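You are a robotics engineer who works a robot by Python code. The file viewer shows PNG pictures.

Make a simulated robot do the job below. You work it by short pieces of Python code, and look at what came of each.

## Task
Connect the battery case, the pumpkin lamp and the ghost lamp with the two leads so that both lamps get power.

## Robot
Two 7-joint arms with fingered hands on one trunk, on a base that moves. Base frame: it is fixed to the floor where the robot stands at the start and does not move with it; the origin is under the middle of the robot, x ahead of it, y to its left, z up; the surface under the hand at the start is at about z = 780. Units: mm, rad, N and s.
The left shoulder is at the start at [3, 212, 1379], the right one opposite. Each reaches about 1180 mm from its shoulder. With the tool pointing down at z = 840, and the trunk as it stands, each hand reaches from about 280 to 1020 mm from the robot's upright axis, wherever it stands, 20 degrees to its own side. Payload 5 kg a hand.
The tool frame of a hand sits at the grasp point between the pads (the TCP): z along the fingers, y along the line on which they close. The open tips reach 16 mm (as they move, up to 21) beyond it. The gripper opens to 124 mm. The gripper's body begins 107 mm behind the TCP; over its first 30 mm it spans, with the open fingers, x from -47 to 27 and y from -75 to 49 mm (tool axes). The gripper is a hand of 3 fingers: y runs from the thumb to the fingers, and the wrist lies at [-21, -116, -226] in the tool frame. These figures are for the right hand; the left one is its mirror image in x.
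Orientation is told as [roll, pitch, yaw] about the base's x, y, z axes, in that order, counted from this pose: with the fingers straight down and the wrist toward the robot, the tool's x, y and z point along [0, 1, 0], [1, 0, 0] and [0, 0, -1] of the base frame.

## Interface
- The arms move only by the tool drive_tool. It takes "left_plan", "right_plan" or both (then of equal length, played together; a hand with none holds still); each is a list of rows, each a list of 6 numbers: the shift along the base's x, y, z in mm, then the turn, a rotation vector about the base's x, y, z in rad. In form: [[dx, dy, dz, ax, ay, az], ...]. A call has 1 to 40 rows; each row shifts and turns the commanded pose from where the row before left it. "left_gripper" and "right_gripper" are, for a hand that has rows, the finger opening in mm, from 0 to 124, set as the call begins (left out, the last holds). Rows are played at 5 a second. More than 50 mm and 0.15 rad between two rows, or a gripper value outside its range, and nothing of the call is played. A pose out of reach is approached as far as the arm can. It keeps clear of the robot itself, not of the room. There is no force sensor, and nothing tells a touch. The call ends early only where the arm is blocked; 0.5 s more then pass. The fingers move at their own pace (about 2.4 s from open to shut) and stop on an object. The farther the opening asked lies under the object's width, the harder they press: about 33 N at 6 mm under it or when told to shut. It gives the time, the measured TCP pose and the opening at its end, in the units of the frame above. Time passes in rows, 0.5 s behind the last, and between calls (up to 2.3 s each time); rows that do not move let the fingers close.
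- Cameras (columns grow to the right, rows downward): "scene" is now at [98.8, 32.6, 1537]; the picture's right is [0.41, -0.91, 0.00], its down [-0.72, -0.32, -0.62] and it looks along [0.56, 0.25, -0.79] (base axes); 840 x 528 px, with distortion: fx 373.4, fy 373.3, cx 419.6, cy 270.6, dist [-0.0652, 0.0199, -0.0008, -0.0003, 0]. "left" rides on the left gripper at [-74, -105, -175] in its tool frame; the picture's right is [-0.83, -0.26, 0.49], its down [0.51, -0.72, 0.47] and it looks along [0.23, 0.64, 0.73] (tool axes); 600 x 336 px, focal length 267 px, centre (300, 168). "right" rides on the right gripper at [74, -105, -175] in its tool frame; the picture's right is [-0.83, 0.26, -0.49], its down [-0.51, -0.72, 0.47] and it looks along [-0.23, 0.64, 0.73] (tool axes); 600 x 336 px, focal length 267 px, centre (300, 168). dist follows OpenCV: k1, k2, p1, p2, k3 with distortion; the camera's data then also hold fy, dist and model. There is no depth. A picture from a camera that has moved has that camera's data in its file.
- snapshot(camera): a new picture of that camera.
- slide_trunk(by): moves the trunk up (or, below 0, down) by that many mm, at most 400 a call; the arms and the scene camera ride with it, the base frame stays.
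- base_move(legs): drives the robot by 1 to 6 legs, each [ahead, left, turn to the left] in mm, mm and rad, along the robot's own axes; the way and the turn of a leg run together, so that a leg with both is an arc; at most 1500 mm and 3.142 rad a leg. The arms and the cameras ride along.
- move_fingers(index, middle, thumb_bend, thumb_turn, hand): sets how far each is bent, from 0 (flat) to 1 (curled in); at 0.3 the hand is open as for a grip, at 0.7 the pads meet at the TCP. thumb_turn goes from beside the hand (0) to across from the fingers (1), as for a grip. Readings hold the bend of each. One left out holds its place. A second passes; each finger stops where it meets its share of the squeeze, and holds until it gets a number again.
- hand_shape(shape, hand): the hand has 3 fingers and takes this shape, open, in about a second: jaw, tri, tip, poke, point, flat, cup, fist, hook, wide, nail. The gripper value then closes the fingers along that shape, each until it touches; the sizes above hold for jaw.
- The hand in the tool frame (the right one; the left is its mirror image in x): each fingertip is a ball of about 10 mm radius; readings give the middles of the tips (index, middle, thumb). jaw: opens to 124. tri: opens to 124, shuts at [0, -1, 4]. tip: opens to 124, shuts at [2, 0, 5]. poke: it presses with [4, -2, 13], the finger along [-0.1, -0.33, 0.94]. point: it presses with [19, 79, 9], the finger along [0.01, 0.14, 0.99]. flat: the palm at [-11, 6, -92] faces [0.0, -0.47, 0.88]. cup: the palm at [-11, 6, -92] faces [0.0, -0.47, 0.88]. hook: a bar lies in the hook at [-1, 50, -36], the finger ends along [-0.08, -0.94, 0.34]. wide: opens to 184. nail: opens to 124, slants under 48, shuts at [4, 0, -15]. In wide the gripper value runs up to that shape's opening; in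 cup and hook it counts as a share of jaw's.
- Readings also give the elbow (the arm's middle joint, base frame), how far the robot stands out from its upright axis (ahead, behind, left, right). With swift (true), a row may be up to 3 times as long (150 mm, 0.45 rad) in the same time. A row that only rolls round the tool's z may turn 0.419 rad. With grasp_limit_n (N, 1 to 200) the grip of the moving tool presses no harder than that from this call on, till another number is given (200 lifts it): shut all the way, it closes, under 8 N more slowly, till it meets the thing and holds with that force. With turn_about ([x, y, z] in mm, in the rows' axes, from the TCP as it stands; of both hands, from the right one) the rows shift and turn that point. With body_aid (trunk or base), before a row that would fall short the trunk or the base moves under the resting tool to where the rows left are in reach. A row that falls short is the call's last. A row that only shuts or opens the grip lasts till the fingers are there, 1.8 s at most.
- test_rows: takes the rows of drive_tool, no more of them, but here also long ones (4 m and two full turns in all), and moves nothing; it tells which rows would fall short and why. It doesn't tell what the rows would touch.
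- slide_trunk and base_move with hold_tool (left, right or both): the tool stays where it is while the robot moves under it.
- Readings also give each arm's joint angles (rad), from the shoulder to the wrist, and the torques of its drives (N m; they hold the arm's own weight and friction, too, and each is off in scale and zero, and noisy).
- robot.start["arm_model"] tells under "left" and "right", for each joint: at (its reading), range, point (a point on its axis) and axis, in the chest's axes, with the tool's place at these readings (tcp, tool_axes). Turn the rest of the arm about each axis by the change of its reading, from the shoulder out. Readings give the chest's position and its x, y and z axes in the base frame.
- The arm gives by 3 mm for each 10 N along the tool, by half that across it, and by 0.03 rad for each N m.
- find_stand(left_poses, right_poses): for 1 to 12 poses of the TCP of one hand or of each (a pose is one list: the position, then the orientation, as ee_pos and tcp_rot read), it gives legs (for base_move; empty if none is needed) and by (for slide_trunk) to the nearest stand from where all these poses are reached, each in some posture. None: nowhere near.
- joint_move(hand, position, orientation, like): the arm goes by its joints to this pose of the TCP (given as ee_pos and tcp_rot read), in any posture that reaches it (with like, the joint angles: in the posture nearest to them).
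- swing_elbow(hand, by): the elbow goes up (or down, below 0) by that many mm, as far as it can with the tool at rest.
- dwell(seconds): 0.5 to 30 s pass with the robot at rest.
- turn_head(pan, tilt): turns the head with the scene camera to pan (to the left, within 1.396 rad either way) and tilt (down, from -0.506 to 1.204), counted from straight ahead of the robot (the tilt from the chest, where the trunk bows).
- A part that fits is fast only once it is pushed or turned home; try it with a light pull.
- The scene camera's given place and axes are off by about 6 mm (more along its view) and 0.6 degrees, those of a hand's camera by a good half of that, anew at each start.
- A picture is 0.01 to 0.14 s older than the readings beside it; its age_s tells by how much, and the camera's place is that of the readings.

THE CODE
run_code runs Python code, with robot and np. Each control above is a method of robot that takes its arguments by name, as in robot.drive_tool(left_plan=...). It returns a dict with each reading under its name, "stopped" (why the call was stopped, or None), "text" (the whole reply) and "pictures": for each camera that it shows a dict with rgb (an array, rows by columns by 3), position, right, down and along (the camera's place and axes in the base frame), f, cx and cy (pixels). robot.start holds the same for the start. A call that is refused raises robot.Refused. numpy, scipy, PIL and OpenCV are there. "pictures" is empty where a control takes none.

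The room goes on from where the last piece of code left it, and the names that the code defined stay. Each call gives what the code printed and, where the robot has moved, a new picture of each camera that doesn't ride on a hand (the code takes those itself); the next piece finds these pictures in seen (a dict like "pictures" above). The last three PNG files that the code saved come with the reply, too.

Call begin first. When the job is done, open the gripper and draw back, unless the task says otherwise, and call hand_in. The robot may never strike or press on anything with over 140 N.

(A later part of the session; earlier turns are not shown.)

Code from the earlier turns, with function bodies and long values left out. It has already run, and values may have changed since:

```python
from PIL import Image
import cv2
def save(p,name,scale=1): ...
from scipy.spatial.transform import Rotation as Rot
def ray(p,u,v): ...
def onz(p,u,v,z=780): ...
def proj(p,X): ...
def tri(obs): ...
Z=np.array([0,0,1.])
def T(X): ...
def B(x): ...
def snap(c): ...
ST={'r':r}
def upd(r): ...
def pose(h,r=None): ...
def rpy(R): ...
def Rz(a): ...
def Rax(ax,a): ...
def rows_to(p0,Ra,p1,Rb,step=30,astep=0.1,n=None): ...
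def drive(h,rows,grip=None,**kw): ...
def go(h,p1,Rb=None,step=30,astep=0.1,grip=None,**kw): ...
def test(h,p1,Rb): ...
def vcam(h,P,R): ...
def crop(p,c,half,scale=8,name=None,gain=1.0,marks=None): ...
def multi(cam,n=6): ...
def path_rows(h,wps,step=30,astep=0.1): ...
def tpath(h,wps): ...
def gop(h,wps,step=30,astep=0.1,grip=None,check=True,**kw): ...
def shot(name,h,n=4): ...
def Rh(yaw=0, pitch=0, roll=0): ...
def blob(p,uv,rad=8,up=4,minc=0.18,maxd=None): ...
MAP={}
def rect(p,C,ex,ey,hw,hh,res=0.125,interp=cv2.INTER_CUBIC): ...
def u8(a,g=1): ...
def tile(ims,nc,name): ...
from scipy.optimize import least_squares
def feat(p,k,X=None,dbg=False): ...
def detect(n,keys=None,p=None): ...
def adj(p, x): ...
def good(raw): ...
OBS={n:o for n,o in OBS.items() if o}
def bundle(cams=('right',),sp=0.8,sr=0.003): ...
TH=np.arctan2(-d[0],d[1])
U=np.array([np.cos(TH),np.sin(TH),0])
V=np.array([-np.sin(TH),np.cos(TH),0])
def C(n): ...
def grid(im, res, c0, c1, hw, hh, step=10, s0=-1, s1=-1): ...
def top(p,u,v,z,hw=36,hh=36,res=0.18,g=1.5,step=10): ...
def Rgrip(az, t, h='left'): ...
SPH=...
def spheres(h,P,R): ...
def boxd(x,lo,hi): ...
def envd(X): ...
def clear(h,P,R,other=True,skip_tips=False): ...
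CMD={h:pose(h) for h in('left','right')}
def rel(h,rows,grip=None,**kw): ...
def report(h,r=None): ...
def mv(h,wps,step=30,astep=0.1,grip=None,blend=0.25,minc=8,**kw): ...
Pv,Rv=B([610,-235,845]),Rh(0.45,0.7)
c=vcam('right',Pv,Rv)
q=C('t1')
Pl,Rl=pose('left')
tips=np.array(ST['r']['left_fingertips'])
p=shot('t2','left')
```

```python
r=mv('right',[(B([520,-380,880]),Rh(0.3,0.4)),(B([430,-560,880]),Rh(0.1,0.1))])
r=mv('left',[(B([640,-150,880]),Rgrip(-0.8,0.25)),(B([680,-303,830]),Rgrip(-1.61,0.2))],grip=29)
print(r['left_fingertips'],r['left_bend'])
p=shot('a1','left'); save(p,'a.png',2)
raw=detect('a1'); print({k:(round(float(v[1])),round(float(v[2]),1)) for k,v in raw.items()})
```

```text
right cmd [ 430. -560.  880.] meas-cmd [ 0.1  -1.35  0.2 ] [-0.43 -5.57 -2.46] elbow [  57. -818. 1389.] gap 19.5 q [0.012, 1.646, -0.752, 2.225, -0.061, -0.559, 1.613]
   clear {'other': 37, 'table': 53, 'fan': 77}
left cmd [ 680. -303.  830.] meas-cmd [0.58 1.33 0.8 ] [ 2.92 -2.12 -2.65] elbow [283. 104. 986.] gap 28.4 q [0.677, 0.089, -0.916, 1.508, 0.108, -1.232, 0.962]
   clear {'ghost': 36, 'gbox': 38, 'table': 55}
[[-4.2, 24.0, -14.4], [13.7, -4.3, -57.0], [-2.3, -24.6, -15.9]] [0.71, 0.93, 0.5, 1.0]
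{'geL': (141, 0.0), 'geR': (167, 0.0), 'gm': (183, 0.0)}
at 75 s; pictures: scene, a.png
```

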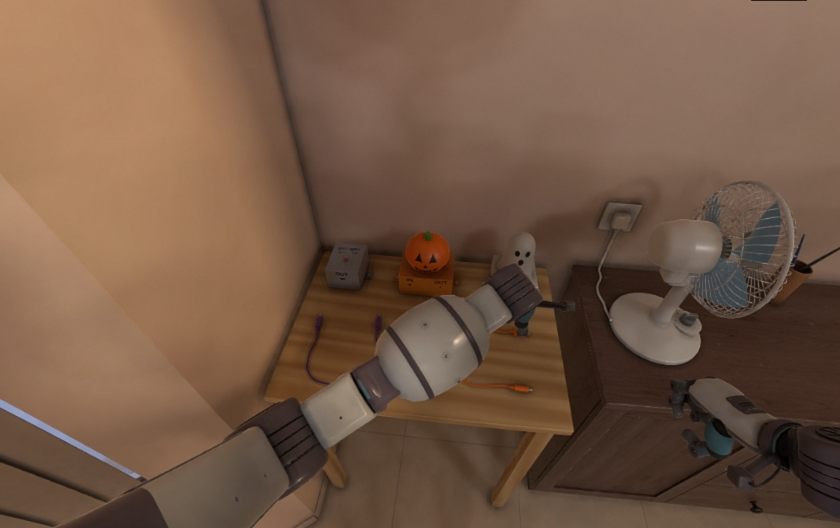

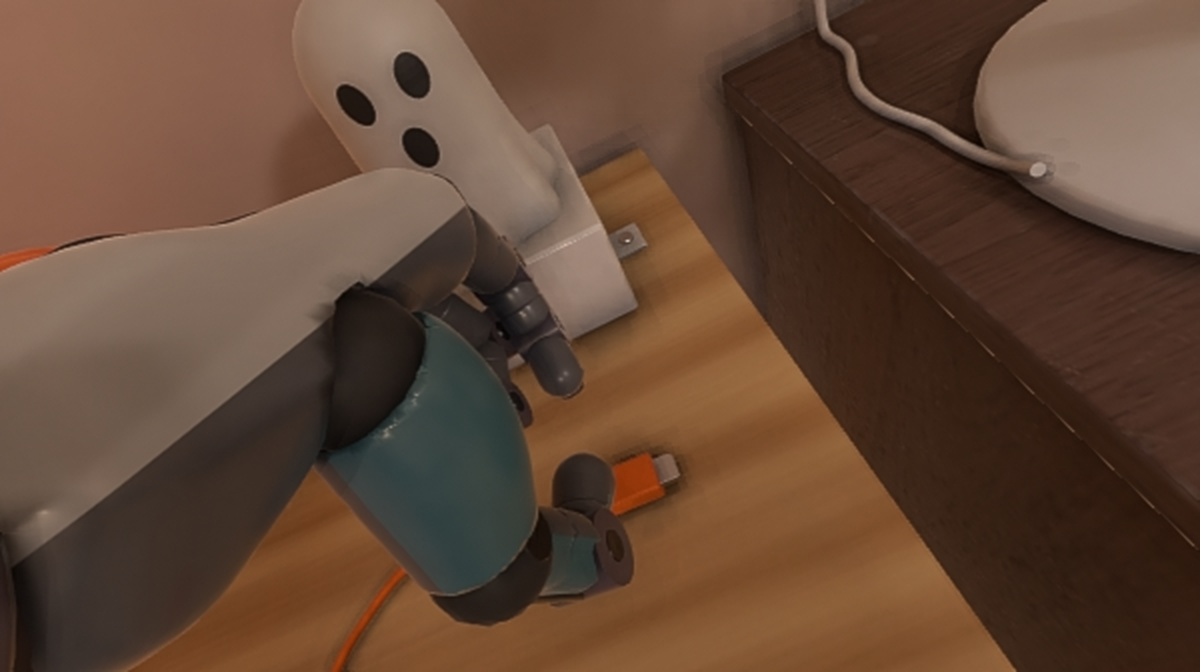

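```python
from scipy.spatial import ConvexHull
DIM={'A':dict(L=30,W=18,H=9,rc=2,Lp=9,pw=12,ph=4.5,pr=0.5,nose=1.5,ns=0.6),
     'B':dict(L=30,W=13.5,H=11,rc=4,Lp=10,pw=5.5,ph=5.5,pr=2.75,nose=2,ns=0.8),
     'P':dict(L=30,W=11.5,H=9,rc=3.5,Lp=12,pw=3.5,ph=3.5,pr=1.75,nose=2.5,ns=0.8)}
def ring(W,H,r,a,n=7):
    r=min(r,W/2,H/2);o=[]
    for i,(sb,sc) in enumerate([(1,1),(-1,1),(-1,-1),(1,-1)]):
        for t in np.linspace(0,np.pi/2,n)+i*np.pi/2: o.append([a,sb*(W/2-r)+r*np.cos(t),sc*(H/2-r)+r*np.sin(t)])
    return np.array(o)
def parts(D):
    body=np.vstack([ring(D['W'],D['H'],D['rc'],0),ring(D['W'],D['H'],D['rc'],-D['L'])])
    pin=np.vstack([ring(D['pw'],D['ph'],D['pr'],0),ring(D['pw'],D['ph'],D['pr'],D['Lp']-D['nose']),ring(D['pw']-2*D['ns'],D['ph']-2*D['ns'],max(D['pr']-D['ns'],0.1),D['Lp'])])
    rel_=np.vstack([ring(8,8,4,-D['L']),ring(6,6,3,-D['L']-10)])
    return body,pin,rel_
def hull(q,X):
    uv=proj(q,X); return uv[ConvexHull(uv).vertices]
def inpoly(poly,pt): return cv2.pointPolygonTest(poly.astype(np.float32),(float(pt[0]),float(pt[1])),True)
def iscol(c,kind):
    r,g,b=c+1
    return (b>1.15*g and r>1.25*g) if kind=='P' else (g<0.48*r and b<0.3*r)
def samp(img,pts): 
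    return cv2.remap(img,pts[:,0].astype(np.float32)[None],pts[:,1].astype(np.float32)[None],cv2.INTER_LINEAR)[0]
def edges(q,kind,D,O,R,occ=None,rng=2.0,usepin=True):
    img=np.asarray(q['rgb'],np.float32); prt=[O+x@R.T for x in parts(D)]; hs=[hull(q,x) for x in prt]; out=[]
    for ip in ((0,1) if usepin else (0,)):
        h=hs[ip]; seg=np.roll(h,-1,0)-h; ln=np.linalg.norm(seg,axis=1); cum=np.r_[0,np.cumsum(ln)]
        for s in np.arange(0,cum[-1],1.0):
            i=np.searchsorted(cum,s,'right')-1; t=seg[i]/ln[i]; x=h[i]+t*(s-cum[i]); n=np.array([t[1],-t[0]])
            if not(3<x[0]<img.shape[1]-4 and 3<x[1]<img.shape[0]-4): continue
            if any(inpoly(hs[j],x+n*1.0)>-1.2 for j in range(3) if j!=ip): continue
            if occ is not None and any(inpoly(o,x)>-2 for o in occ): continue
            ts=np.arange(-rng-1.5,rng+1.51,0.125); pr=samp(img,x+ts[:,None]*n)
            g=np.linalg.norm(pr[8:]-pr[:-8],axis=1); tg=ts[4:-4]
            if ip==0:
                ok=np.array([abs(tt)<=rng and iscol(pr[max(0,j+4-10)],kind) and not iscol(pr[min(len(ts)-1,j+4+12)],kind) for j,tt in enumerate(tg)])
            else: ok=np.abs(tg)<=min(rng,1.2)
            if not ok.any(): continue
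            j=np.argmax(g*ok)
            if g[j]<10 or (j>0 and j<len(g)-1 and (g[j]<g[j-1]-1e-3 or g[j]<g[j+1]-1e-3)): continue
            w=np.clip(g-0.6*g[j],0,None)*(np.abs(tg-tg[j])<=1); te=(w*tg).sum()/w.sum()
            out.append((ip,x+n*te,n,min(1,g[j]/25)*(1 if ip==0 else 0.6)))
    return out
def fitplug(qs,kind,O,R,free=(),occs=None,prior=(5,0.3),its=(3,2,1.5,1.2),usepin=True,verbose=True):
    D=dict(DIM[kind]); O=np.array(O,float); O0,R0_=O.copy(),R.copy(); occs=occs or [None]*len(qs)
    x=np.r_[np.zeros(6),[D[k] for k in free]]; d0=x[6:].copy()
    def un(x):
        Dd=dict(D); Dd.update(zip(free,x[6:])); return O0+R0_@x[:3],R0_@Rot.from_rotvec(x[3:6]).as_matrix(),Dd
    pw=np.r_[np.ones(3)*prior[0],np.ones(3)*prior[1]]
    for rng in its:
        O,R,Dd=un(x); E=[edges(q,kind,Dd,O,R,oc,rng,usepin and rng<=2) for q,oc in zip(qs,occs)]
        EE=[[(np.array([e[1] for e in Ei if e[0]==ip]),np.array([e[2] for e in Ei if e[0]==ip]),np.array([e[3] for e in Ei if e[0]==ip])) for ip in(0,1)] for Ei in E]
        def f(x):
            O,R,Dd=un(x); prt=parts(Dd); r=[]
            for q,Ei in zip(qs,EE):
                for ip in(0,1):
                    pts,ns,ws=Ei[ip]
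                    if len(pts)==0: continue
                    uv=proj(q,O+prt[ip]@R.T); r+=list(((uv@ns.T).max(0)-(pts*ns).sum(1))*ws/0.4)
            return np.r_[r,x[:6]/pw,(x[6:]-d0)/2]
        s=least_squares(f,x,loss='soft_l1',f_scale=0.7,x_scale=np.r_[1,1,1,.05,.05,.05,np.ones(len(free))]); x=s.x
    O,R,Dd=un(x); cov=np.linalg.pinv(s.jac.T@s.jac); sd=np.sqrt(np.diag(cov))
    if verbose: print(kind,'front',T(O),'tip',T(O+R[:,0]*Dd['Lp']),'az,el,roll(deg)',np.degrees(angs(R)),'n',[len(e) for e in E],'rms %.2f'%(0.4*np.sqrt(np.mean(s.fun**2))),'sd',sd[:3],np.degrees(sd[3:6]),{k:round(float(Dd[k]),2) for k in free})
    return O,R,Dd,E
def angs(R):
    a=T(R[:,0]);b=T(R[:,1]); return np.array([np.arctan2(a[1],a[0]),np.arcsin(a[2]),np.arcsin(b[2])])
def Rplug(az): return Rz(TH+az)
def overlay(q,D,O,R,E=None,half=(32,24),scale=8,g=1.5,extra=None,center=None):
    c=proj(q,O-8*R[:,0]) if center is None else center; o=crop(q,c,half,scale,gain=g); x0=int(round(c[0]))-half[0];y0=int(round(c[1]))-half[1]
    tf=lambda uv:((np.atleast_2d(uv)-[x0,y0]+0.5)*scale-0.5)
    for x in parts(D)[:2]: cv2.polylines(o,[(tf(hull(q,O+x@R.T))*16).astype(np.int32)],True,(0,255,0),1,cv2.LINE_AA,4)
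    for e in E or []: cv2.circle(o,tuple(tf(e[1])[0].round().astype(int).tolist()),1,(0,255,255),-1)
    for pl in extra or []: cv2.polylines(o,[(tf(pl)*16).astype(np.int32)],True,(255,255,255),1,cv2.LINE_AA,4)
    return o
PL={}
ns=['r5','r6','r7','l5','l6','r10']; qs=[C(n) for n in ns]
O,R,D,E=fitplug(qs,'A',B([678,-321.5,785]),Rplug(-1.61),free=('L','W','H','rc','Lp')); PL['A']=(O,R); DA=D
tile([overlay(q,D,O,R,e,scale=7) for q,e in zip(qs,E)],3,'a.png')
ns=['r2','r4','r9','l1','l3','t2']; qs=[C(n) for n in ns]
O,R,D,E=fitplug(qs,'P',B([686,44.5,785]),Rplug(0.08),free=('L','W','H','rc')); PL['P1']=(O,R); DP=D
tile([overlay(q,D,O,R,e,scale=7) for q,e in zip(qs,E)],3,'b.png')
```

```text
A front [ 677.09 -320.62  786.1 ] tip [ 677.78 -330.08  785.07] az,el,roll(deg) [-85.83  -6.15  -9.73] n [108, 87, 82, 102, 146, 49] rms 0.39 sd [0.16 0.15 0.16] [1.21 0.39 0.51] {'L': 28.81, 'W': 17.1, 'H': 12.85, 'rc': 1.3, 'Lp': 9.54}
P front [684.53  44.55 786.54] tip [696.43  46.16 786.56] az,el,roll(deg) [7.67 0.07 1.43] n [87, 104, 77, 76, 91, 57] rms 0.33 sd [0.19 0.1  0.18] [5.46 0.56 0.31] {'L': 29.69, 'W': 12.16, 'H': 9.85, 'rc': 4.96}
at 75 s; pictures: a.png, b.png
```

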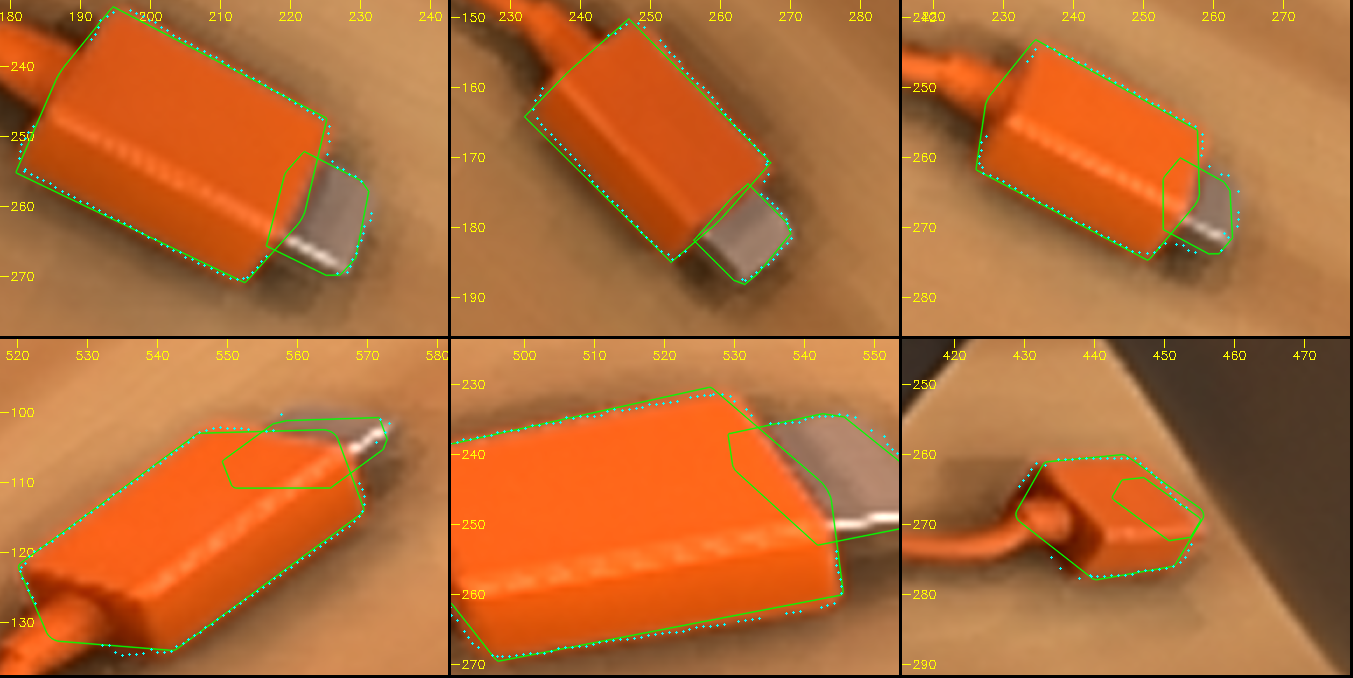

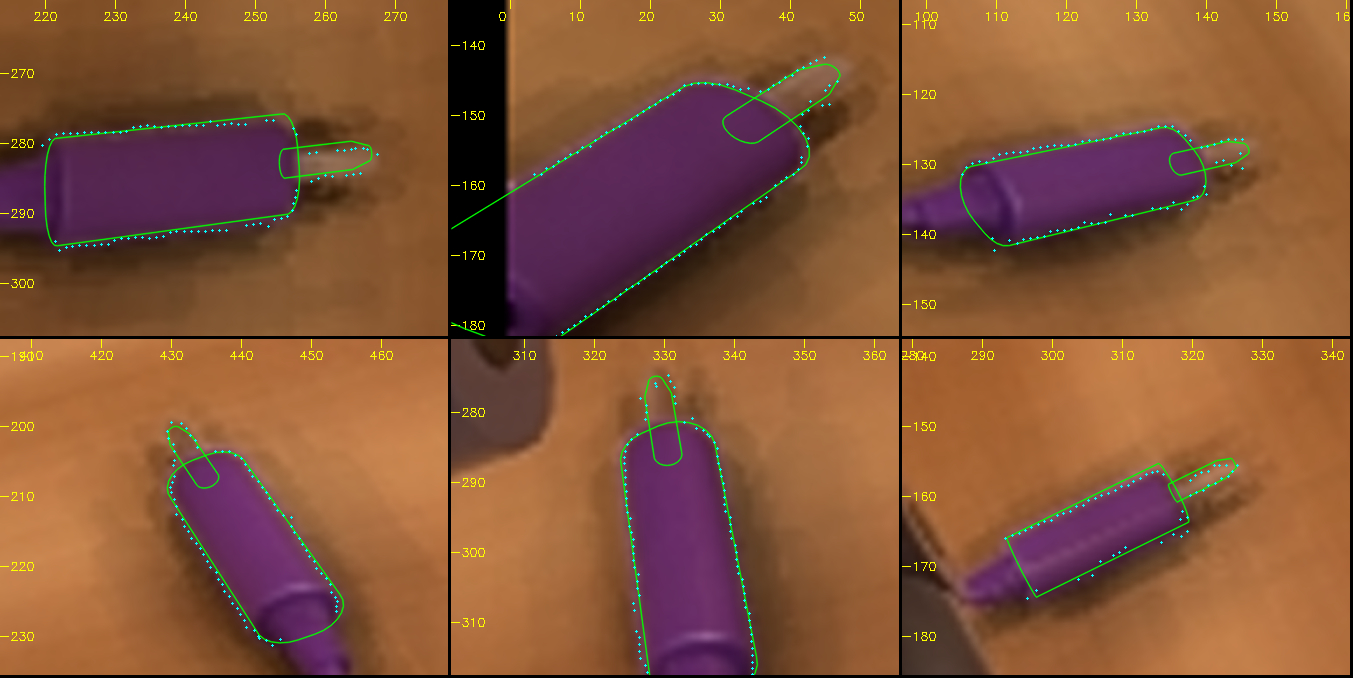

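```python
FLAT=(5,np.array([0.002,0.002,0.2]))
DIM['A'].update(H=11,W=18,rc=1.3)
ns=['r5','r6','r7','l5','l6']; qs=[C(n) for n in ns]
O,R,D,E=fitplug(qs,'A',B([678,-321.5,786]),Rplug(-1.60),free=('L','W','H','rc','Lp'),prior=FLAT,its=(3,3,2,2,1.5,1.2)); PL['A']=(O,R); DA=D
ims=[overlay(q,D,O,R,e,scale=7) for q,e in zip(qs,E)]
ns=['r6']; qs=[C(n) for n in ns]
print(T(onz(qs[0],105,304,786)),T(onz(qs[0],75,268,786)))
a,b=onz(qs[0],105,304,786),onz(qs[0],75,268,786); d=T(a-b)
O,R,D,E=fitplug(qs,'B',a,Rplug(np.arctan2(d[1],d[0])),free=('L','W'),prior=(np.array([5,5,0.1]),FLAT[1])); PL['B']=(O,R)
ims+=[overlay(q,D,O,R,e,scale=7) for q,e in zip(qs,E)]
tile(ims,3,'a.png')
DIM['P'].update(W=12,H=10.5,rc=5)
ns=['r4','r9','l1','l2','l3','r10','r11']; qs=[C(n) for n in ns]
O,R,D,E=fitplug(qs,'P',*[PL['P1'][0],Rplug(0.1)],free=('L','W','H','rc'),prior=FLAT); PL['P1']=(O,R)
ns=['r3','r9','r11','r12']; qs=[C(n) for n in ns]
O,R,D,E=fitplug(qs,'P',B([669,193.5,786]),Rplug(0.1),free=('L','W','H','rc'),prior=FLAT); PL['P2']=(O,R)
tile([overlay(q,D,O,R,e,scale=7) for q,e in zip(qs,E)],2,'b.png')
```

```text
A front [ 677.05 -320.55  787.59] tip [ 677.61 -329.88  787.59] az,el,roll(deg) [-86.55  -0.01  -0.01] n [93, 83, 77, 96, 113] rms 0.52 sd [0.15 0.19 0.22] [0.12 0.11 0.35] {'L': 28.43, 'W': 16.39, 'H': 9.49, 'rc': -0.69, 'Lp': 9.35}
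[ 526.54 -314.45  786.  ] [ 528.86 -285.25  786.  ]
B front [ 526.91 -313.87  786.  ] tip [ 526.49 -323.86  786.  ] az,el,roll(deg) [-92.44   0.01   0.  ] n [111] rms 0.27 sd [0.13 0.06 0.1 ] [0.11 0.12 0.23] {'L': 28.7, 'W': 12.47}
P front [684.09  44.57 786.55] tip [695.99  46.13 786.52] az,el,roll(deg) [ 7.48 -0.14 -0.  ] n [102, 75, 74, 112, 92, 90, 91] rms 0.32 sd [0.15 0.05 0.1 ] [0.11 0.21 0.16] {'L': 29.29, 'W': 12.22, 'H': 11.26, 'rc': 5.63}
P front [667.62 193.54 786.44] tip [679.52 195.12 786.41] az,el,roll(deg) [ 7.57 -0.13 -0.01] n [140, 99, 105, 86] rms 0.29 sd [0.14 0.06 0.13] [0.12 0.26 0.16] {'L': 29.64, 'W': 12.14, 'H': 9.71, 'rc': 3.92}
at 75 s; pictures: a.png, b.png
```

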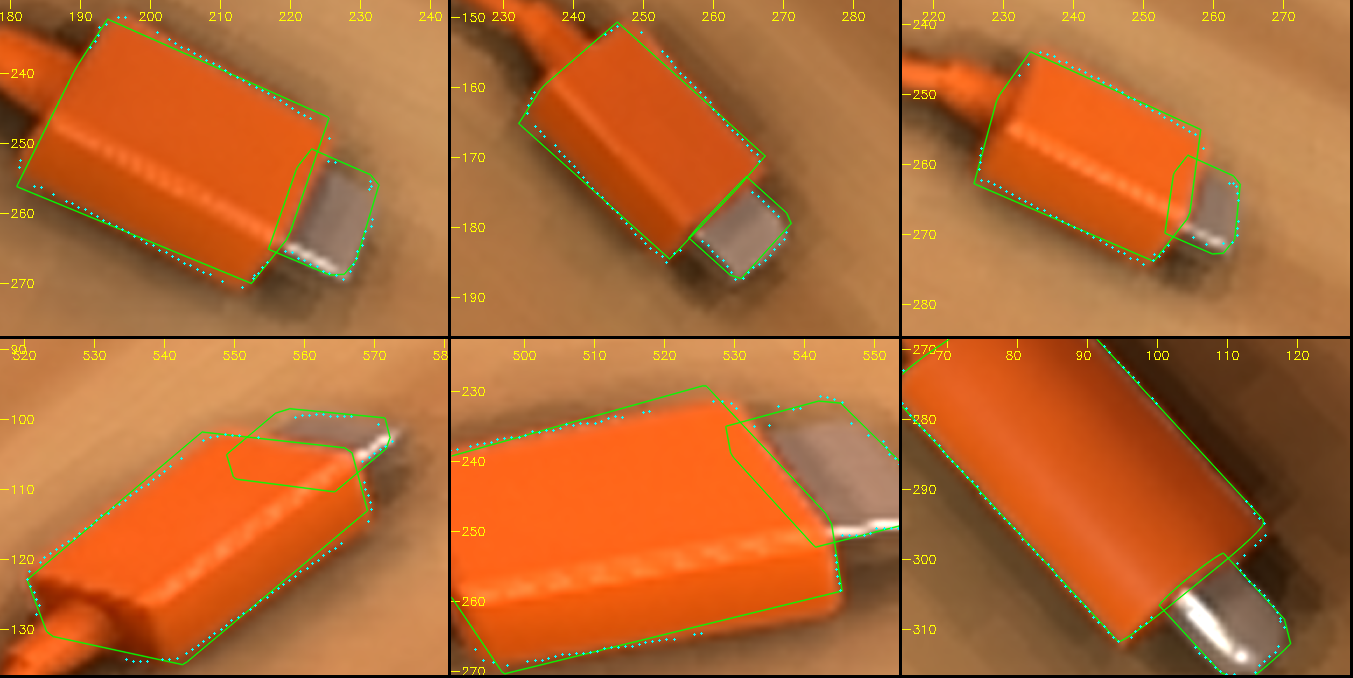

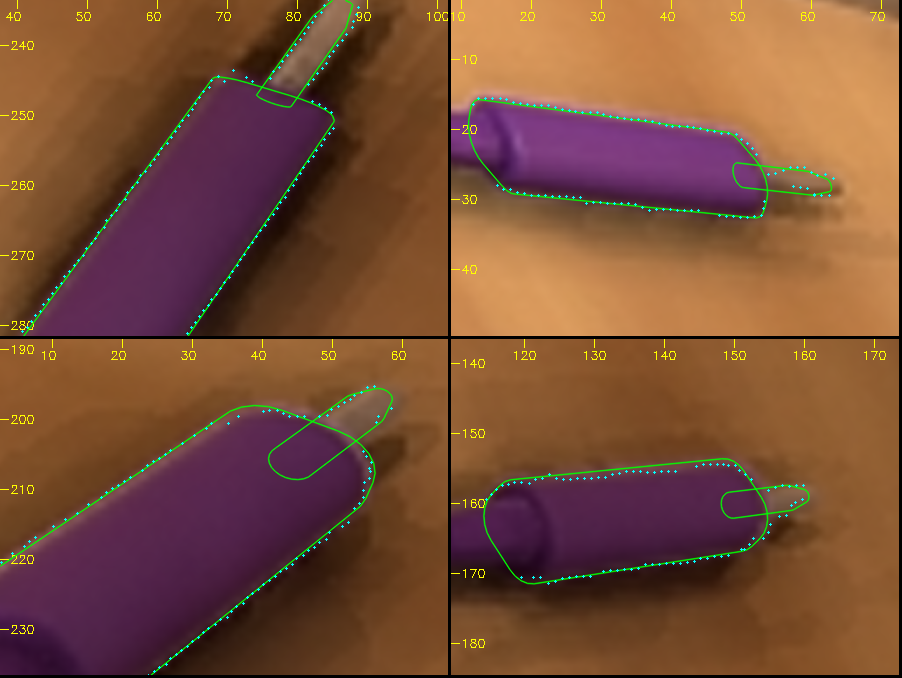

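```python
def sdist(h,pts):
    seg=np.roll(h,-1,0)-h; ln=np.linalg.norm(seg,axis=1); k=ln>1e-6; n=np.c_[seg[:,1],-seg[:,0]][k]/ln[k,None]
    return ((pts@n.T)-(h[k]*n).sum(1)).max(1)
def fitplug(qs,kind,O,R,free=(),occs=None,prior=(5,0.3),its=(3,2,1.5,1.2),usepin=True,verbose=True):
    D=dict(DIM[kind]); O=np.array(O,float); O0,R0_=O.copy(),R.copy(); occs=occs or [None]*len(qs)
    x=np.r_[np.zeros(6),[D[k] for k in free]]; d0=x[6:].copy()
    def un(x):
        Dd=dict(D); Dd.update(zip(free,x[6:]))
        if kind!='A': Dd['H']=Dd['W']; Dd['rc']=Dd['W']/2
        return O0+R0_@x[:3],R0_@Rot.from_rotvec(x[3:6]).as_matrix(),Dd
    pw=np.r_[np.ones(3)*prior[0],np.ones(3)*prior[1]]
    if kind!='A': pw[3]=0.001
    for rng in its:
        O,R,Dd=un(x); E=[edges(q,kind,Dd,O,R,oc,rng,usepin and rng<=2) for q,oc in zip(qs,occs)]
        EE=[[(np.array([e[1] for e in Ei if e[0]==ip]),np.array([e[3] for e in Ei if e[0]==ip])) for ip in(0,1)] for Ei in E]
        def f(x):
            O,R,Dd=un(x); prt=parts(Dd); r=[]
            for q,Ei in zip(qs,EE):
                for ip in(0,1):
                    pts,ws=Ei[ip]
                    if len(pts): r+=list(sdist(hull(q,O+prt[ip]@R.T),pts)*ws/0.4)
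            return np.r_[r,x[:6]/pw,(x[6:]-d0)/2]
        s=least_squares(f,x,loss='soft_l1',f_scale=0.7,x_scale=np.r_[1,1,1,.05,.05,.05,np.ones(len(free))],diff_step=None); x=s.x
    O,R,Dd=un(x); cov=np.linalg.pinv(s.jac.T@s.jac); sd=np.sqrt(np.diag(cov))
    if verbose: print(kind,'front',T(O),'tip',T(O+R[:,0]*Dd['Lp']),'az,el,roll(deg)',np.degrees(angs(R)),'n',[len(e) for e in E],'rms %.2f'%(0.4*np.sqrt(np.mean(s.fun**2))),'sd',sd[:3],np.degrees(sd[3:6]),{k:round(float(Dd[k]),2) for k in free})
    return O,R,Dd,E
DIM['A'].update(H=12,W=18,rc=1.3);DIM['P'].update(W=12,H=12,rc=6);DIM['B'].update(W=12.5,H=12.5,rc=6.25)
ns=['r5','r6','r7','l5','l6','r10']; qs=[C(n) for n in ns]
O,R,D,E=fitplug(qs,'A',B([678,-321.5,786.5]),Rplug(-1.60),free=('L','W','H','Lp'),prior=(5,np.array([0.01,0.05,0.2]))); PL['A']=(O,R); DA=D
tile([overlay(q,D,O,R,e,scale=7) for q,e in zip(qs,E)],3,'a.png')
O,R,D,E=fitplug([C('r6')],'B',PL['B'][0]+0.5*Z,PL['B'][1],free=('L','W','Lp'),prior=(np.array([5,5,0.1]),FLAT[1])); PL['B']=(O,R)
ns=['r4','r9','l1','l2','l3','r10','r11']; qs=[C(n) for n in ns]
O,R,D,E=fitplug(qs,'P',*[PL['P1'][0],Rplug(0.1)],free=('L','W','Lp')); PL['P1']=(O,R)
ns=['r3','r9','r11','r12']; qs=[C(n) for n in ns]
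O,R,D,E=fitplug(qs,'P',B([669,193.5,786]),Rplug(0.1),free=('L','W','Lp')); PL['P2']=(O,R)
```

```text
A front [ 676.11 -320.87  786.54] tip [ 676.01 -330.24  786.07] az,el,roll(deg) [-90.58  -2.88   0.  ] n [114, 92, 85, 114, 164, 48] rms 0.33 sd [0.09 0.15 0.18] [0.54 0.5  0.4 ] {'L': 29.11, 'W': 17.55, 'H': 11.66, 'Lp': 9.38}
B front [ 526.87 -314.29  786.5 ] tip [ 526.45 -323.36  786.5 ] az,el,roll(deg) [-92.66   0.01   0.  ] n [117] rms 0.23 sd [0.19 0.04 0.1 ] [0.06 0.11 0.13] {'L': 29.11, 'W': 12.56, 'Lp': 9.08}
P front [683.75  44.37 786.46] tip [697.86  46.03 786.37] az,el,roll(deg) [ 6.68 -0.36  0.  ] n [107, 81, 77, 120, 98, 97, 97] rms 0.29 sd [0.11 0.04 0.1 ] [0.06 0.37 0.14] {'L': 28.77, 'W': 12.27, 'Lp': 14.21}
P front [667.31 193.5  785.78] tip [681.46 195.37 785.24] az,el,roll(deg) [ 7.53 -2.18  0.03] n [145, 98, 105, 88] rms 0.30 sd [0.16 0.07 0.16] [0.06 0.5  0.23] {'L': 29.16, 'W': 12.49, 'Lp': 14.29}
at 75 s; pictures: a.png
```

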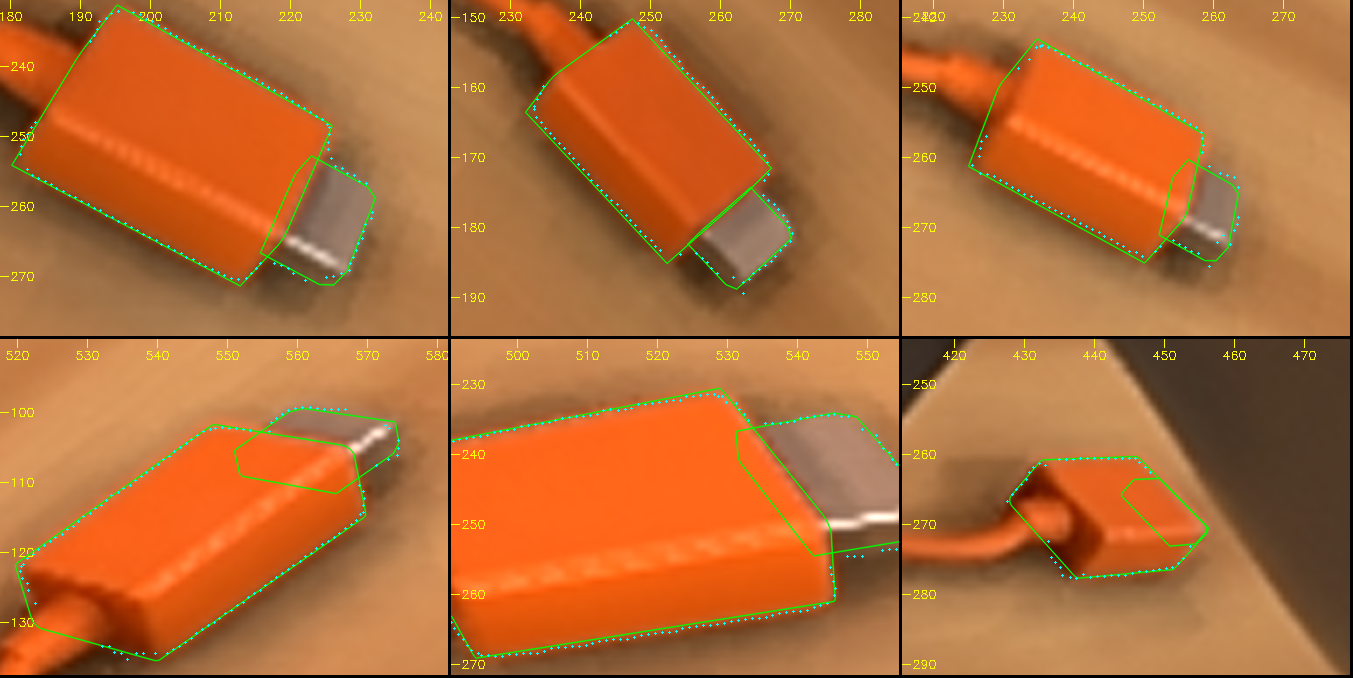

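```python
DIM['A'].update(L=29.3,W=17.8,H=11.8,Lp=9.4);DIM['P'].update(L=29.2,W=12.2,H=12.2,rc=6.1,Lp=14.2);DIM['B'].update(L=29.2,W=12.4,H=12.4,rc=6.2,Lp=9.2)
AM=robot.start['arm_model']
def fk(h,r):
    m=AM[h]; q=np.array(r[h+'_joint angles'])-np.array(m['at']); Rc=np.eye(3);tc=np.zeros(3); ax=[];pt=[]
    for i in range(7):
        a=Rc@np.array(m['axis'][i]);p=Rc@np.array(m['point'][i])+tc; ax.append(a);pt.append(p)
        Ri=Rax(a,q[i]); Rc=Ri@Rc; tc=Ri@(tc-p)+p
    Ch=np.array(r['chest axes']).T; cp=np.array(r['chest position'])
    tcp=Rc@np.array(m['tcp'])+tc
    J=np.array([np.cross(Ch@a,Ch@(tcp-p))/1000 for a,p in zip(ax,pt)])
    return cp+Ch@tcp,J
TSD=np.array([0.25,0.25,0.2,0.15,0.07,0.05,0.05])
def feel(h,n=4):
    rs=[upd(robot.dwell(seconds=0.5)) for _ in range(n)]
    return dict(tau=np.mean([r[h+'_joint torques'] for r in rs],0),tips=np.mean([r[h+'_fingertips'] for r in rs],0),gap=np.mean([r[h+'_finger_gap'] for r in rs]),P=np.mean([r[h+'_ee_pos'] for r in rs],0),J=fk(h,rs[-1])[1],sd=np.std([r[h+'_joint torques'] for r in rs],0))
def force(f,f0):
    # force that the hand puts on the world, table axes
    w=1/(TSD+np.array([.3,.3,.2,.2,.05,.05,.05])); return T(np.linalg.lstsq(f['J']*w[:,None],(f['tau']-f0['tau'])*w,rcond=None)[0])
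def step(h,d,w=(0,0,0),n=1,**kw):
    return rel(h,[list(map(float,np.r_[B(d)/n,B(w)/n]))]*n,**kw)
print(fk('left',ST['r'])[0],ST['r']['left_ee_pos'])
Rg=Rgrip(np.radians(-91),0.2); PIN=np.array([-3.3,-0.3,-15.1])
r=mv('left',[(B([676.2,-301,802])-Rg@PIN,Rg)],step=8,minc=None)
f0=feel('left',8); print(f0['sd'],f0['tau'],f0['tips'])
p=shot('a2','left'); q=C('a2'); Pl,Rl=pose('left')
Image.fromarray(overlay(q,DIM['A'],*PL['A'],half=(55,45),scale=8)).save('a.png')
```

```text
[744.19 -22.66 829.97] [744.1, -22.6, 830.8]
left cmd [ 676.5  -300.77  786.55] meas-cmd [-0.42  1.05  2.05] [ 0.94 -3.02 -3.4 ] elbow [268.  97. 977.] gap 28.4 q [0.639, 0.082, -0.922, 1.45, 0.065, -1.161, 0.984]
   clear {'table': 11, 'gbox': 28, 'ghost': 36}
[0.45 0.36 0.41 0.36 0.04 0.06 0.05] [ 34.28 -11.36   8.02  13.07  -0.4    1.22   0.05] [[ -4.2  24.  -14.4]
 [ 13.7  -4.3 -57. ]
 [ -2.3 -24.6 -15.9]]
at 80 s; pictures: scene, a.png
```

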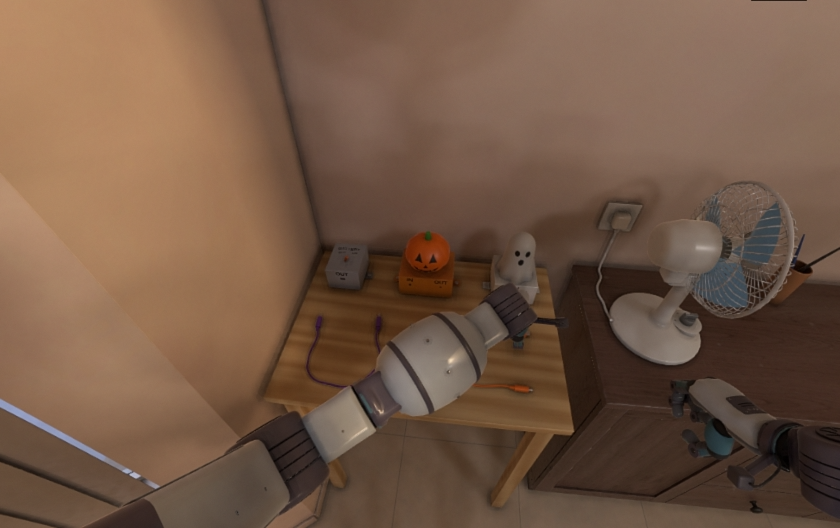

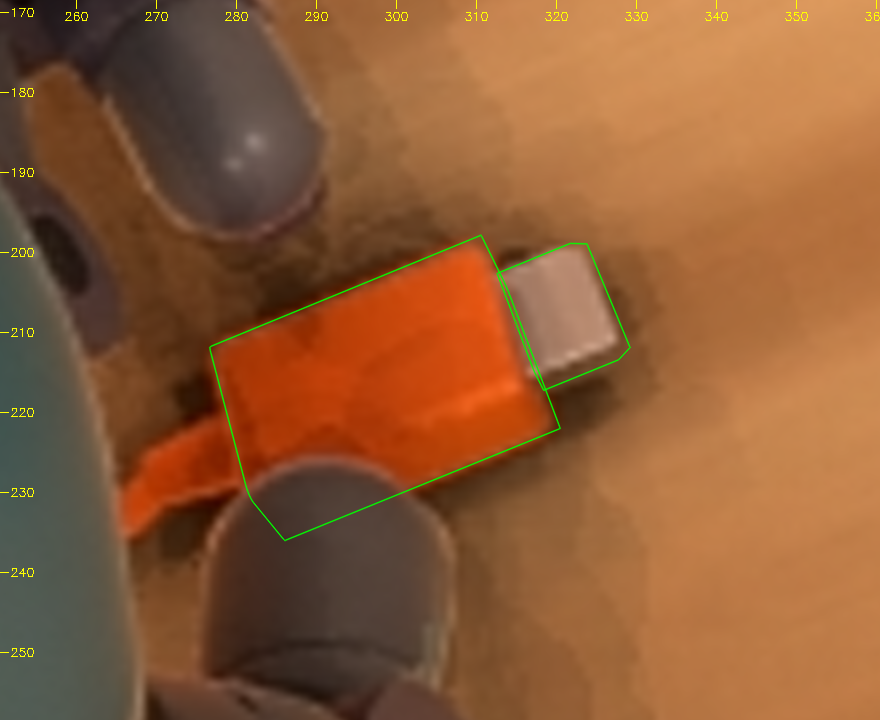

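```python
step('left',[0,0,-5],n=2); f0=feel('left',6)
for i in range(8):
    step('left',[0,0,-1.5]); f=feel('left',4); F=force(f,f0)
    print(i,'pinch z %.1f'%(CMD['left'][0]+CMD['left'][1]@PIN)[2],'meas-cmd',T(f['P']-CMD['left'][0]),'F',F,'dtau',f['tau']-f0['tau'],f['tips'][[0,2]].ravel())
    if F[2]<-4: break
p=shot('a3','left'); q=C('a3')
Image.fromarray(overlay(q,DIM['A'],*PL['A'],half=(55,45),scale=8)).save('a.png')
```

```text
0 pinch z 796.0 meas-cmd [ 1.29  0.75 -0.16] F [-0.    0.21  0.21] dtau [-0.01 -0.09  0.5  -0.03  0.   -0.02 -0.  ] [ -4.2  24.  -14.4  -2.3 -24.6 -15.9]
1 pinch z 794.5 meas-cmd [ 0.41 -1.16  0.54] F [ 0.16 -0.01  0.13] dtau [ 0.05 -0.31  0.24  0.02 -0.05  0.02  0.03] [ -4.2  24.  -14.4  -2.3 -24.6 -15.9]
2 pinch z 793.0 meas-cmd [-1.05 -0.48  0.64] F [-0.48  0.51  0.91] dtau [ 0.11  0.01  0.54  0.31  0.01 -0.04  0.03] [ -4.2  24.  -14.4  -2.3 -24.6 -15.9]
3 pinch z 791.5 meas-cmd [-1.68 -0.71 -0.36] F [-0.41  0.11  0.8 ] dtau [ 0.13 -0.26  0.2   0.41  0.03  0.03  0.  ] [ -4.2  24.  -14.4  -2.3 -24.6 -15.9]
4 pinch z 790.0 meas-cmd [-0.46 -0.89 -0.96] F [-0.07 -0.04  0.05] dtau [ 0.19 -0.12 -0.15  0.    0.01 -0.01  0.03] [ -4.2  24.  -14.4  -2.3 -24.6 -15.9]
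5 pinch z 788.5 meas-cmd [ 0.1  -0.92  1.47] F [-0.84  0.82 -2.86] dtau [-2.47  1.46 -0.75 -1.68  0.13 -0.6  -0.06] [ -3.92  24.15 -14.5   -2.55 -25.25 -16.8 ]
6 pinch z 787.0 meas-cmd [ 0.36 -1.27  2.94] F [ 0.28 -0.02 -5.42] dtau [-3.53  2.06 -1.27 -2.72  0.18 -0.6  -0.05] [ -4.    24.1  -14.3   -2.7  -25.65 -17.3 ]
at 102 s; pictures: scene, a.png
```

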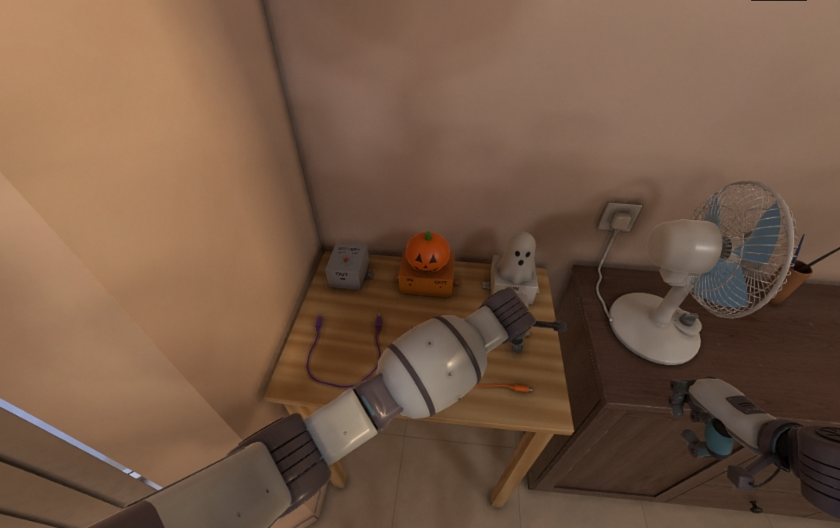

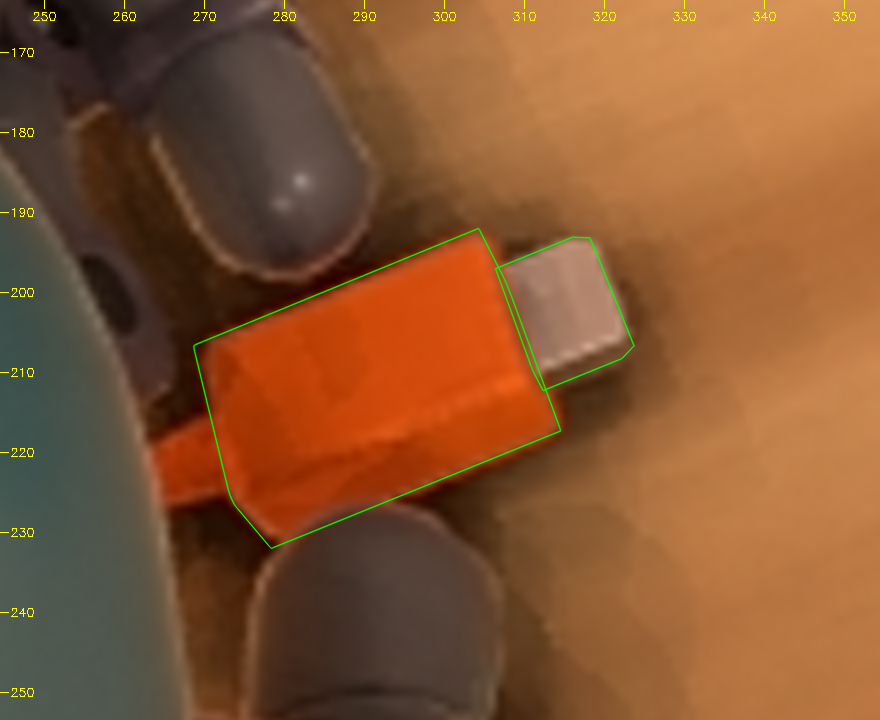

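```python
step('left',[0,0,1.3])
r=rel('left',[[0]*6]*1,grip=0,grasp_limit_n=5); r=upd(robot.dwell(seconds=1.5))
f=feel('left',3); print('gap',f['gap'],f['tips'][[0,2]].ravel(),force(f,f0))
p=shot('a4','left'); ims=[overlay(C('a4'),DIM['A'],*PL['A'],half=(40,32),scale=7,center=(295,210))]
r=rel('left',[[0]*6]*3,grip=0,grasp_limit_n=15)
f=feel('left',3); print('gap',f['gap'],f['tips'][[0,2]].ravel(),force(f,f0))
p=shot('a5','left'); ims+=[overlay(C('a5'),DIM['A'],*PL['A'],half=(40,32),scale=7,center=(295,210))]
step('left',[0,0,24],n=3)
f=feel('left',3); print('gap',f['gap'],f['tips'][[0,2]].ravel(),force(f,f0))
p=shot('a6','left'); ims+=[overlay(C('a6'),DIM['A'],PL['A'][0]+22.5*Z,PL['A'][1],half=(40,32),scale=7,center=(295,210))]
tile(ims,2,'a.png')
```

```text
gap 12.300000000000002 [ -4.5  13.7 -14.3  -3.2 -19.8 -16.9] [ 0.6   0.15 -3.51]
gap 12.0 [ -5.5  14.2 -14.3  -2.5 -19.2 -16.7] [-0.41  0.14 -2.29]
gap 11.300000000000002 [ -5.5  14.2 -14.3  -2.3 -20.  -16.5] [ 0.47  0.05 -0.11]
at 112 s; pictures: scene, a.png
```

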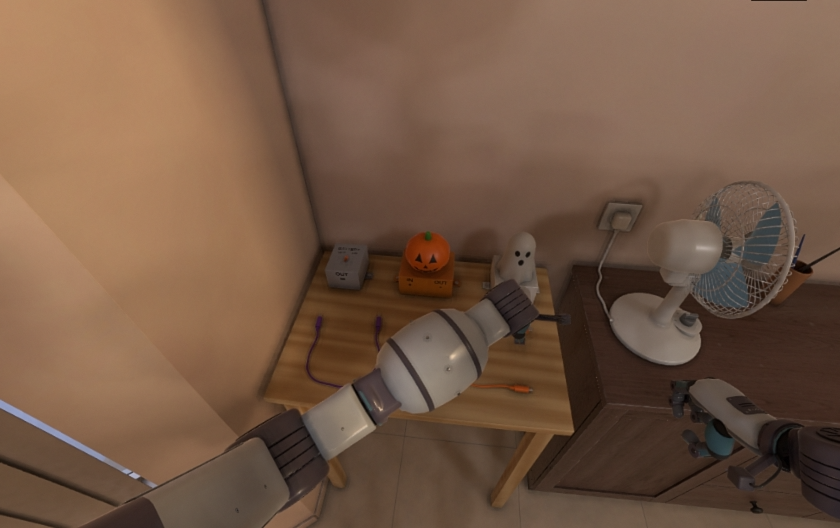

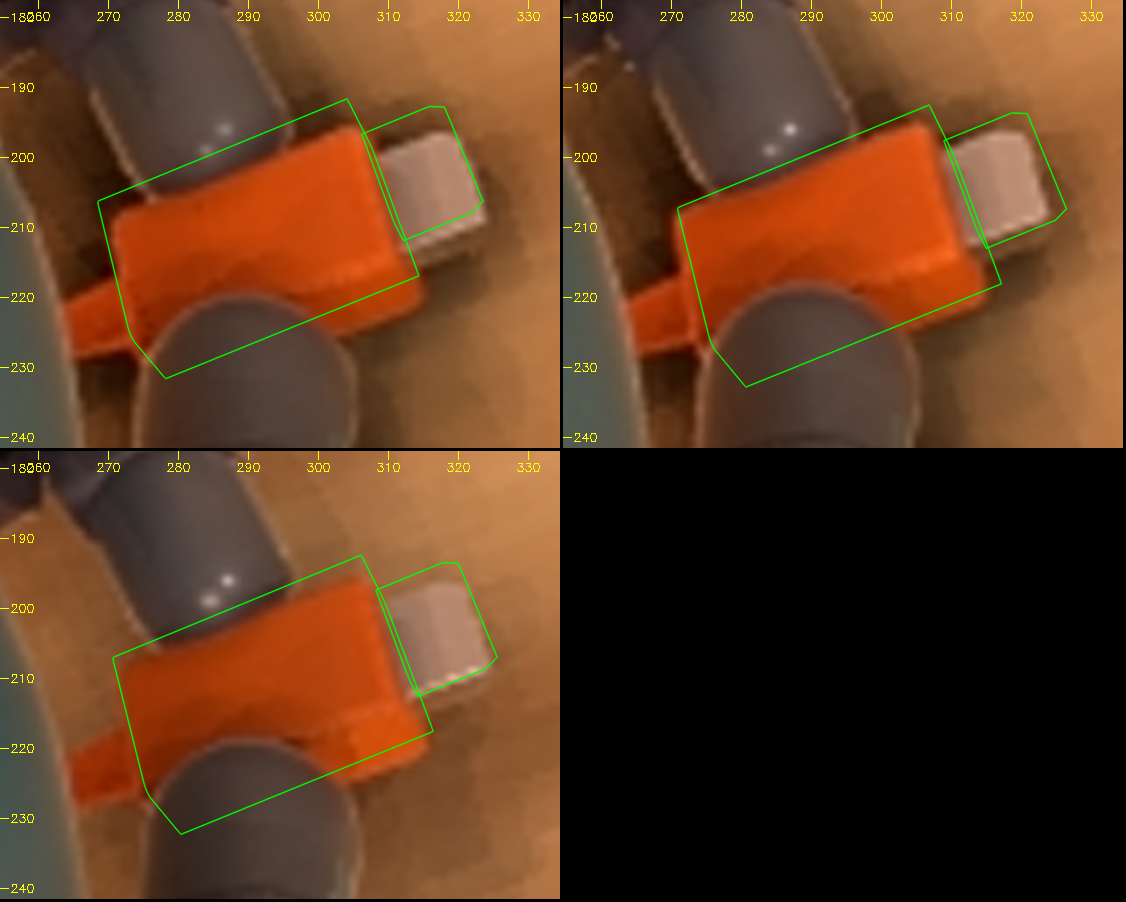

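```python
r=rel('left',[[0]*6]*3,grip=0,grasp_limit_n=30)
f=feel('left',3); print('gap',f['gap'],f['tips'][[0,2]].ravel())
ims=[crop(shot('a7','left'),(295,210),(40,32),7,gain=1.5)]
step('left',[-80,-35,0],n=10); report('left')
r=upd(robot.dwell(seconds=3))
f=feel('left',3); print('gap',f['gap'],f['tips'][[0,2]].ravel())
ims+=[crop(shot('a8','left'),(295,210),(40,32),7,gain=1.5)]
tile(ims,2,'a.png')
save(shot('t3','right'),'b.png',2)
```

```text
gap 10.2 [ -5.5  14.2 -14.3  -2.7 -19.4 -16.9]
left cmd [ 596.4  -335.51  796.86] meas-cmd [-0.62 -1.25  0.74] [ 0.71 -2.26 -2.55] elbow [228.  90. 952.] gap 10.2 q [0.546, 0.07, -0.976, 1.606, -0.04, -1.272, 1.056]
gap 10.2 [ -5.5  14.2 -14.3  -2.7 -19.4 -16.9]
at 121 s; pictures: scene, a.png, b.png
```

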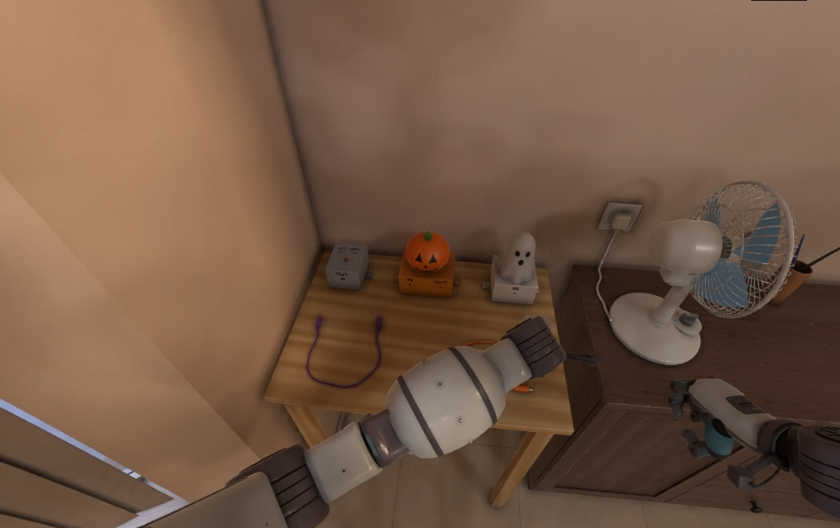

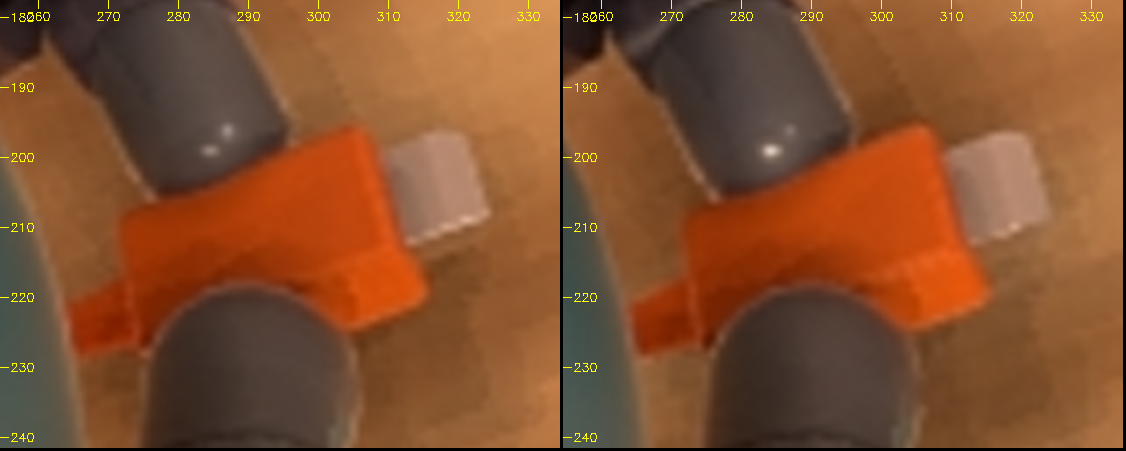

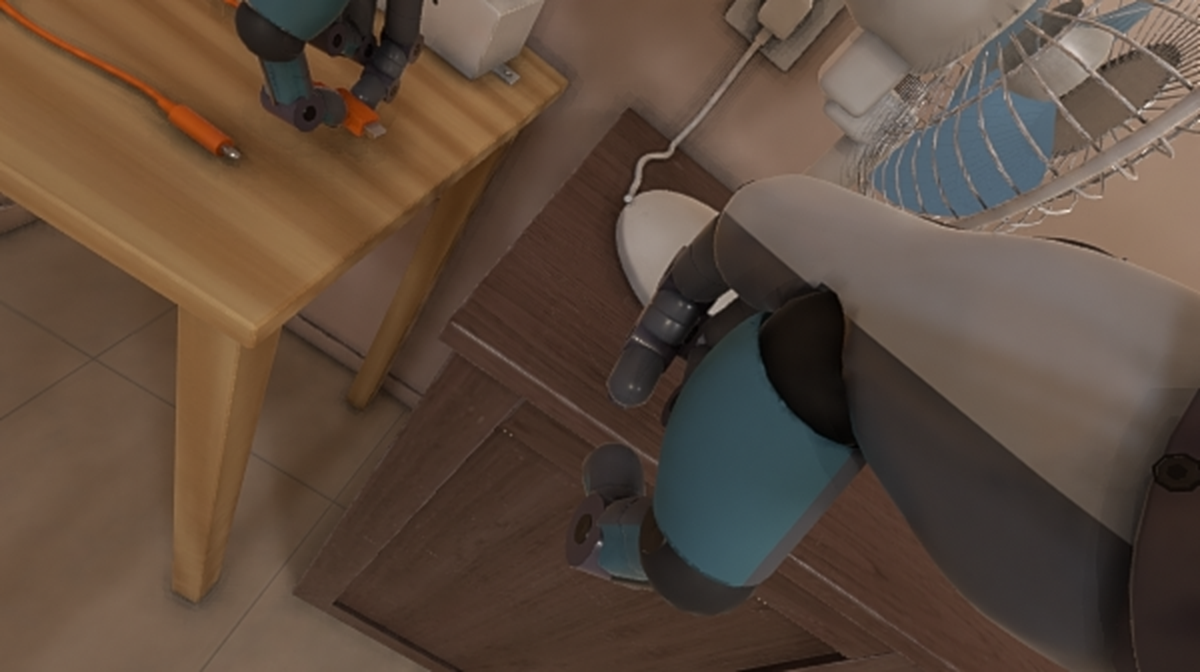

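```python
step('left',[0,10,-18],n=4); f0=feel('left',4)
for i in range(6):
    step('left',[0,0,-1.5]); F=force(feel('left',3),f0); print(F)
    if F[2]<-1.5: break
r=rel('left',[[0]*6]*5,grip=32); print(r['left_finger_gap'])
step('left',[0,0,60],n=6)
r=mv('left',[(B([600,-100,900]),Rgrip(-1.2,0.2)),(B([620,90,880]),Rgrip(-1.0,0.2))])
save(shot('t4','left'),'a.png',2)
p=shot('s2','scene'); crop(p,(420,340),(170,110),4,'b.png',1.3)
```

```text
[ 0.22  0.36 -0.28]
[-0.23  0.43  0.62]
[-0.4   0.09 -2.49]
32.5
left cmd [620.  90. 880.] meas-cmd [-2.17 -1.02 -1.1 ] [-1.68 -1.08  2.34] elbow [133. 322. 984.] gap 31.8 q [0.351, 0.56, -0.492, 2.018, 0.099, -1.485, 1.227]
   clear {'table': 65, 'lwall': 111, 'pump': 113}
at 138 s; pictures: scene, a.png, b.png
```

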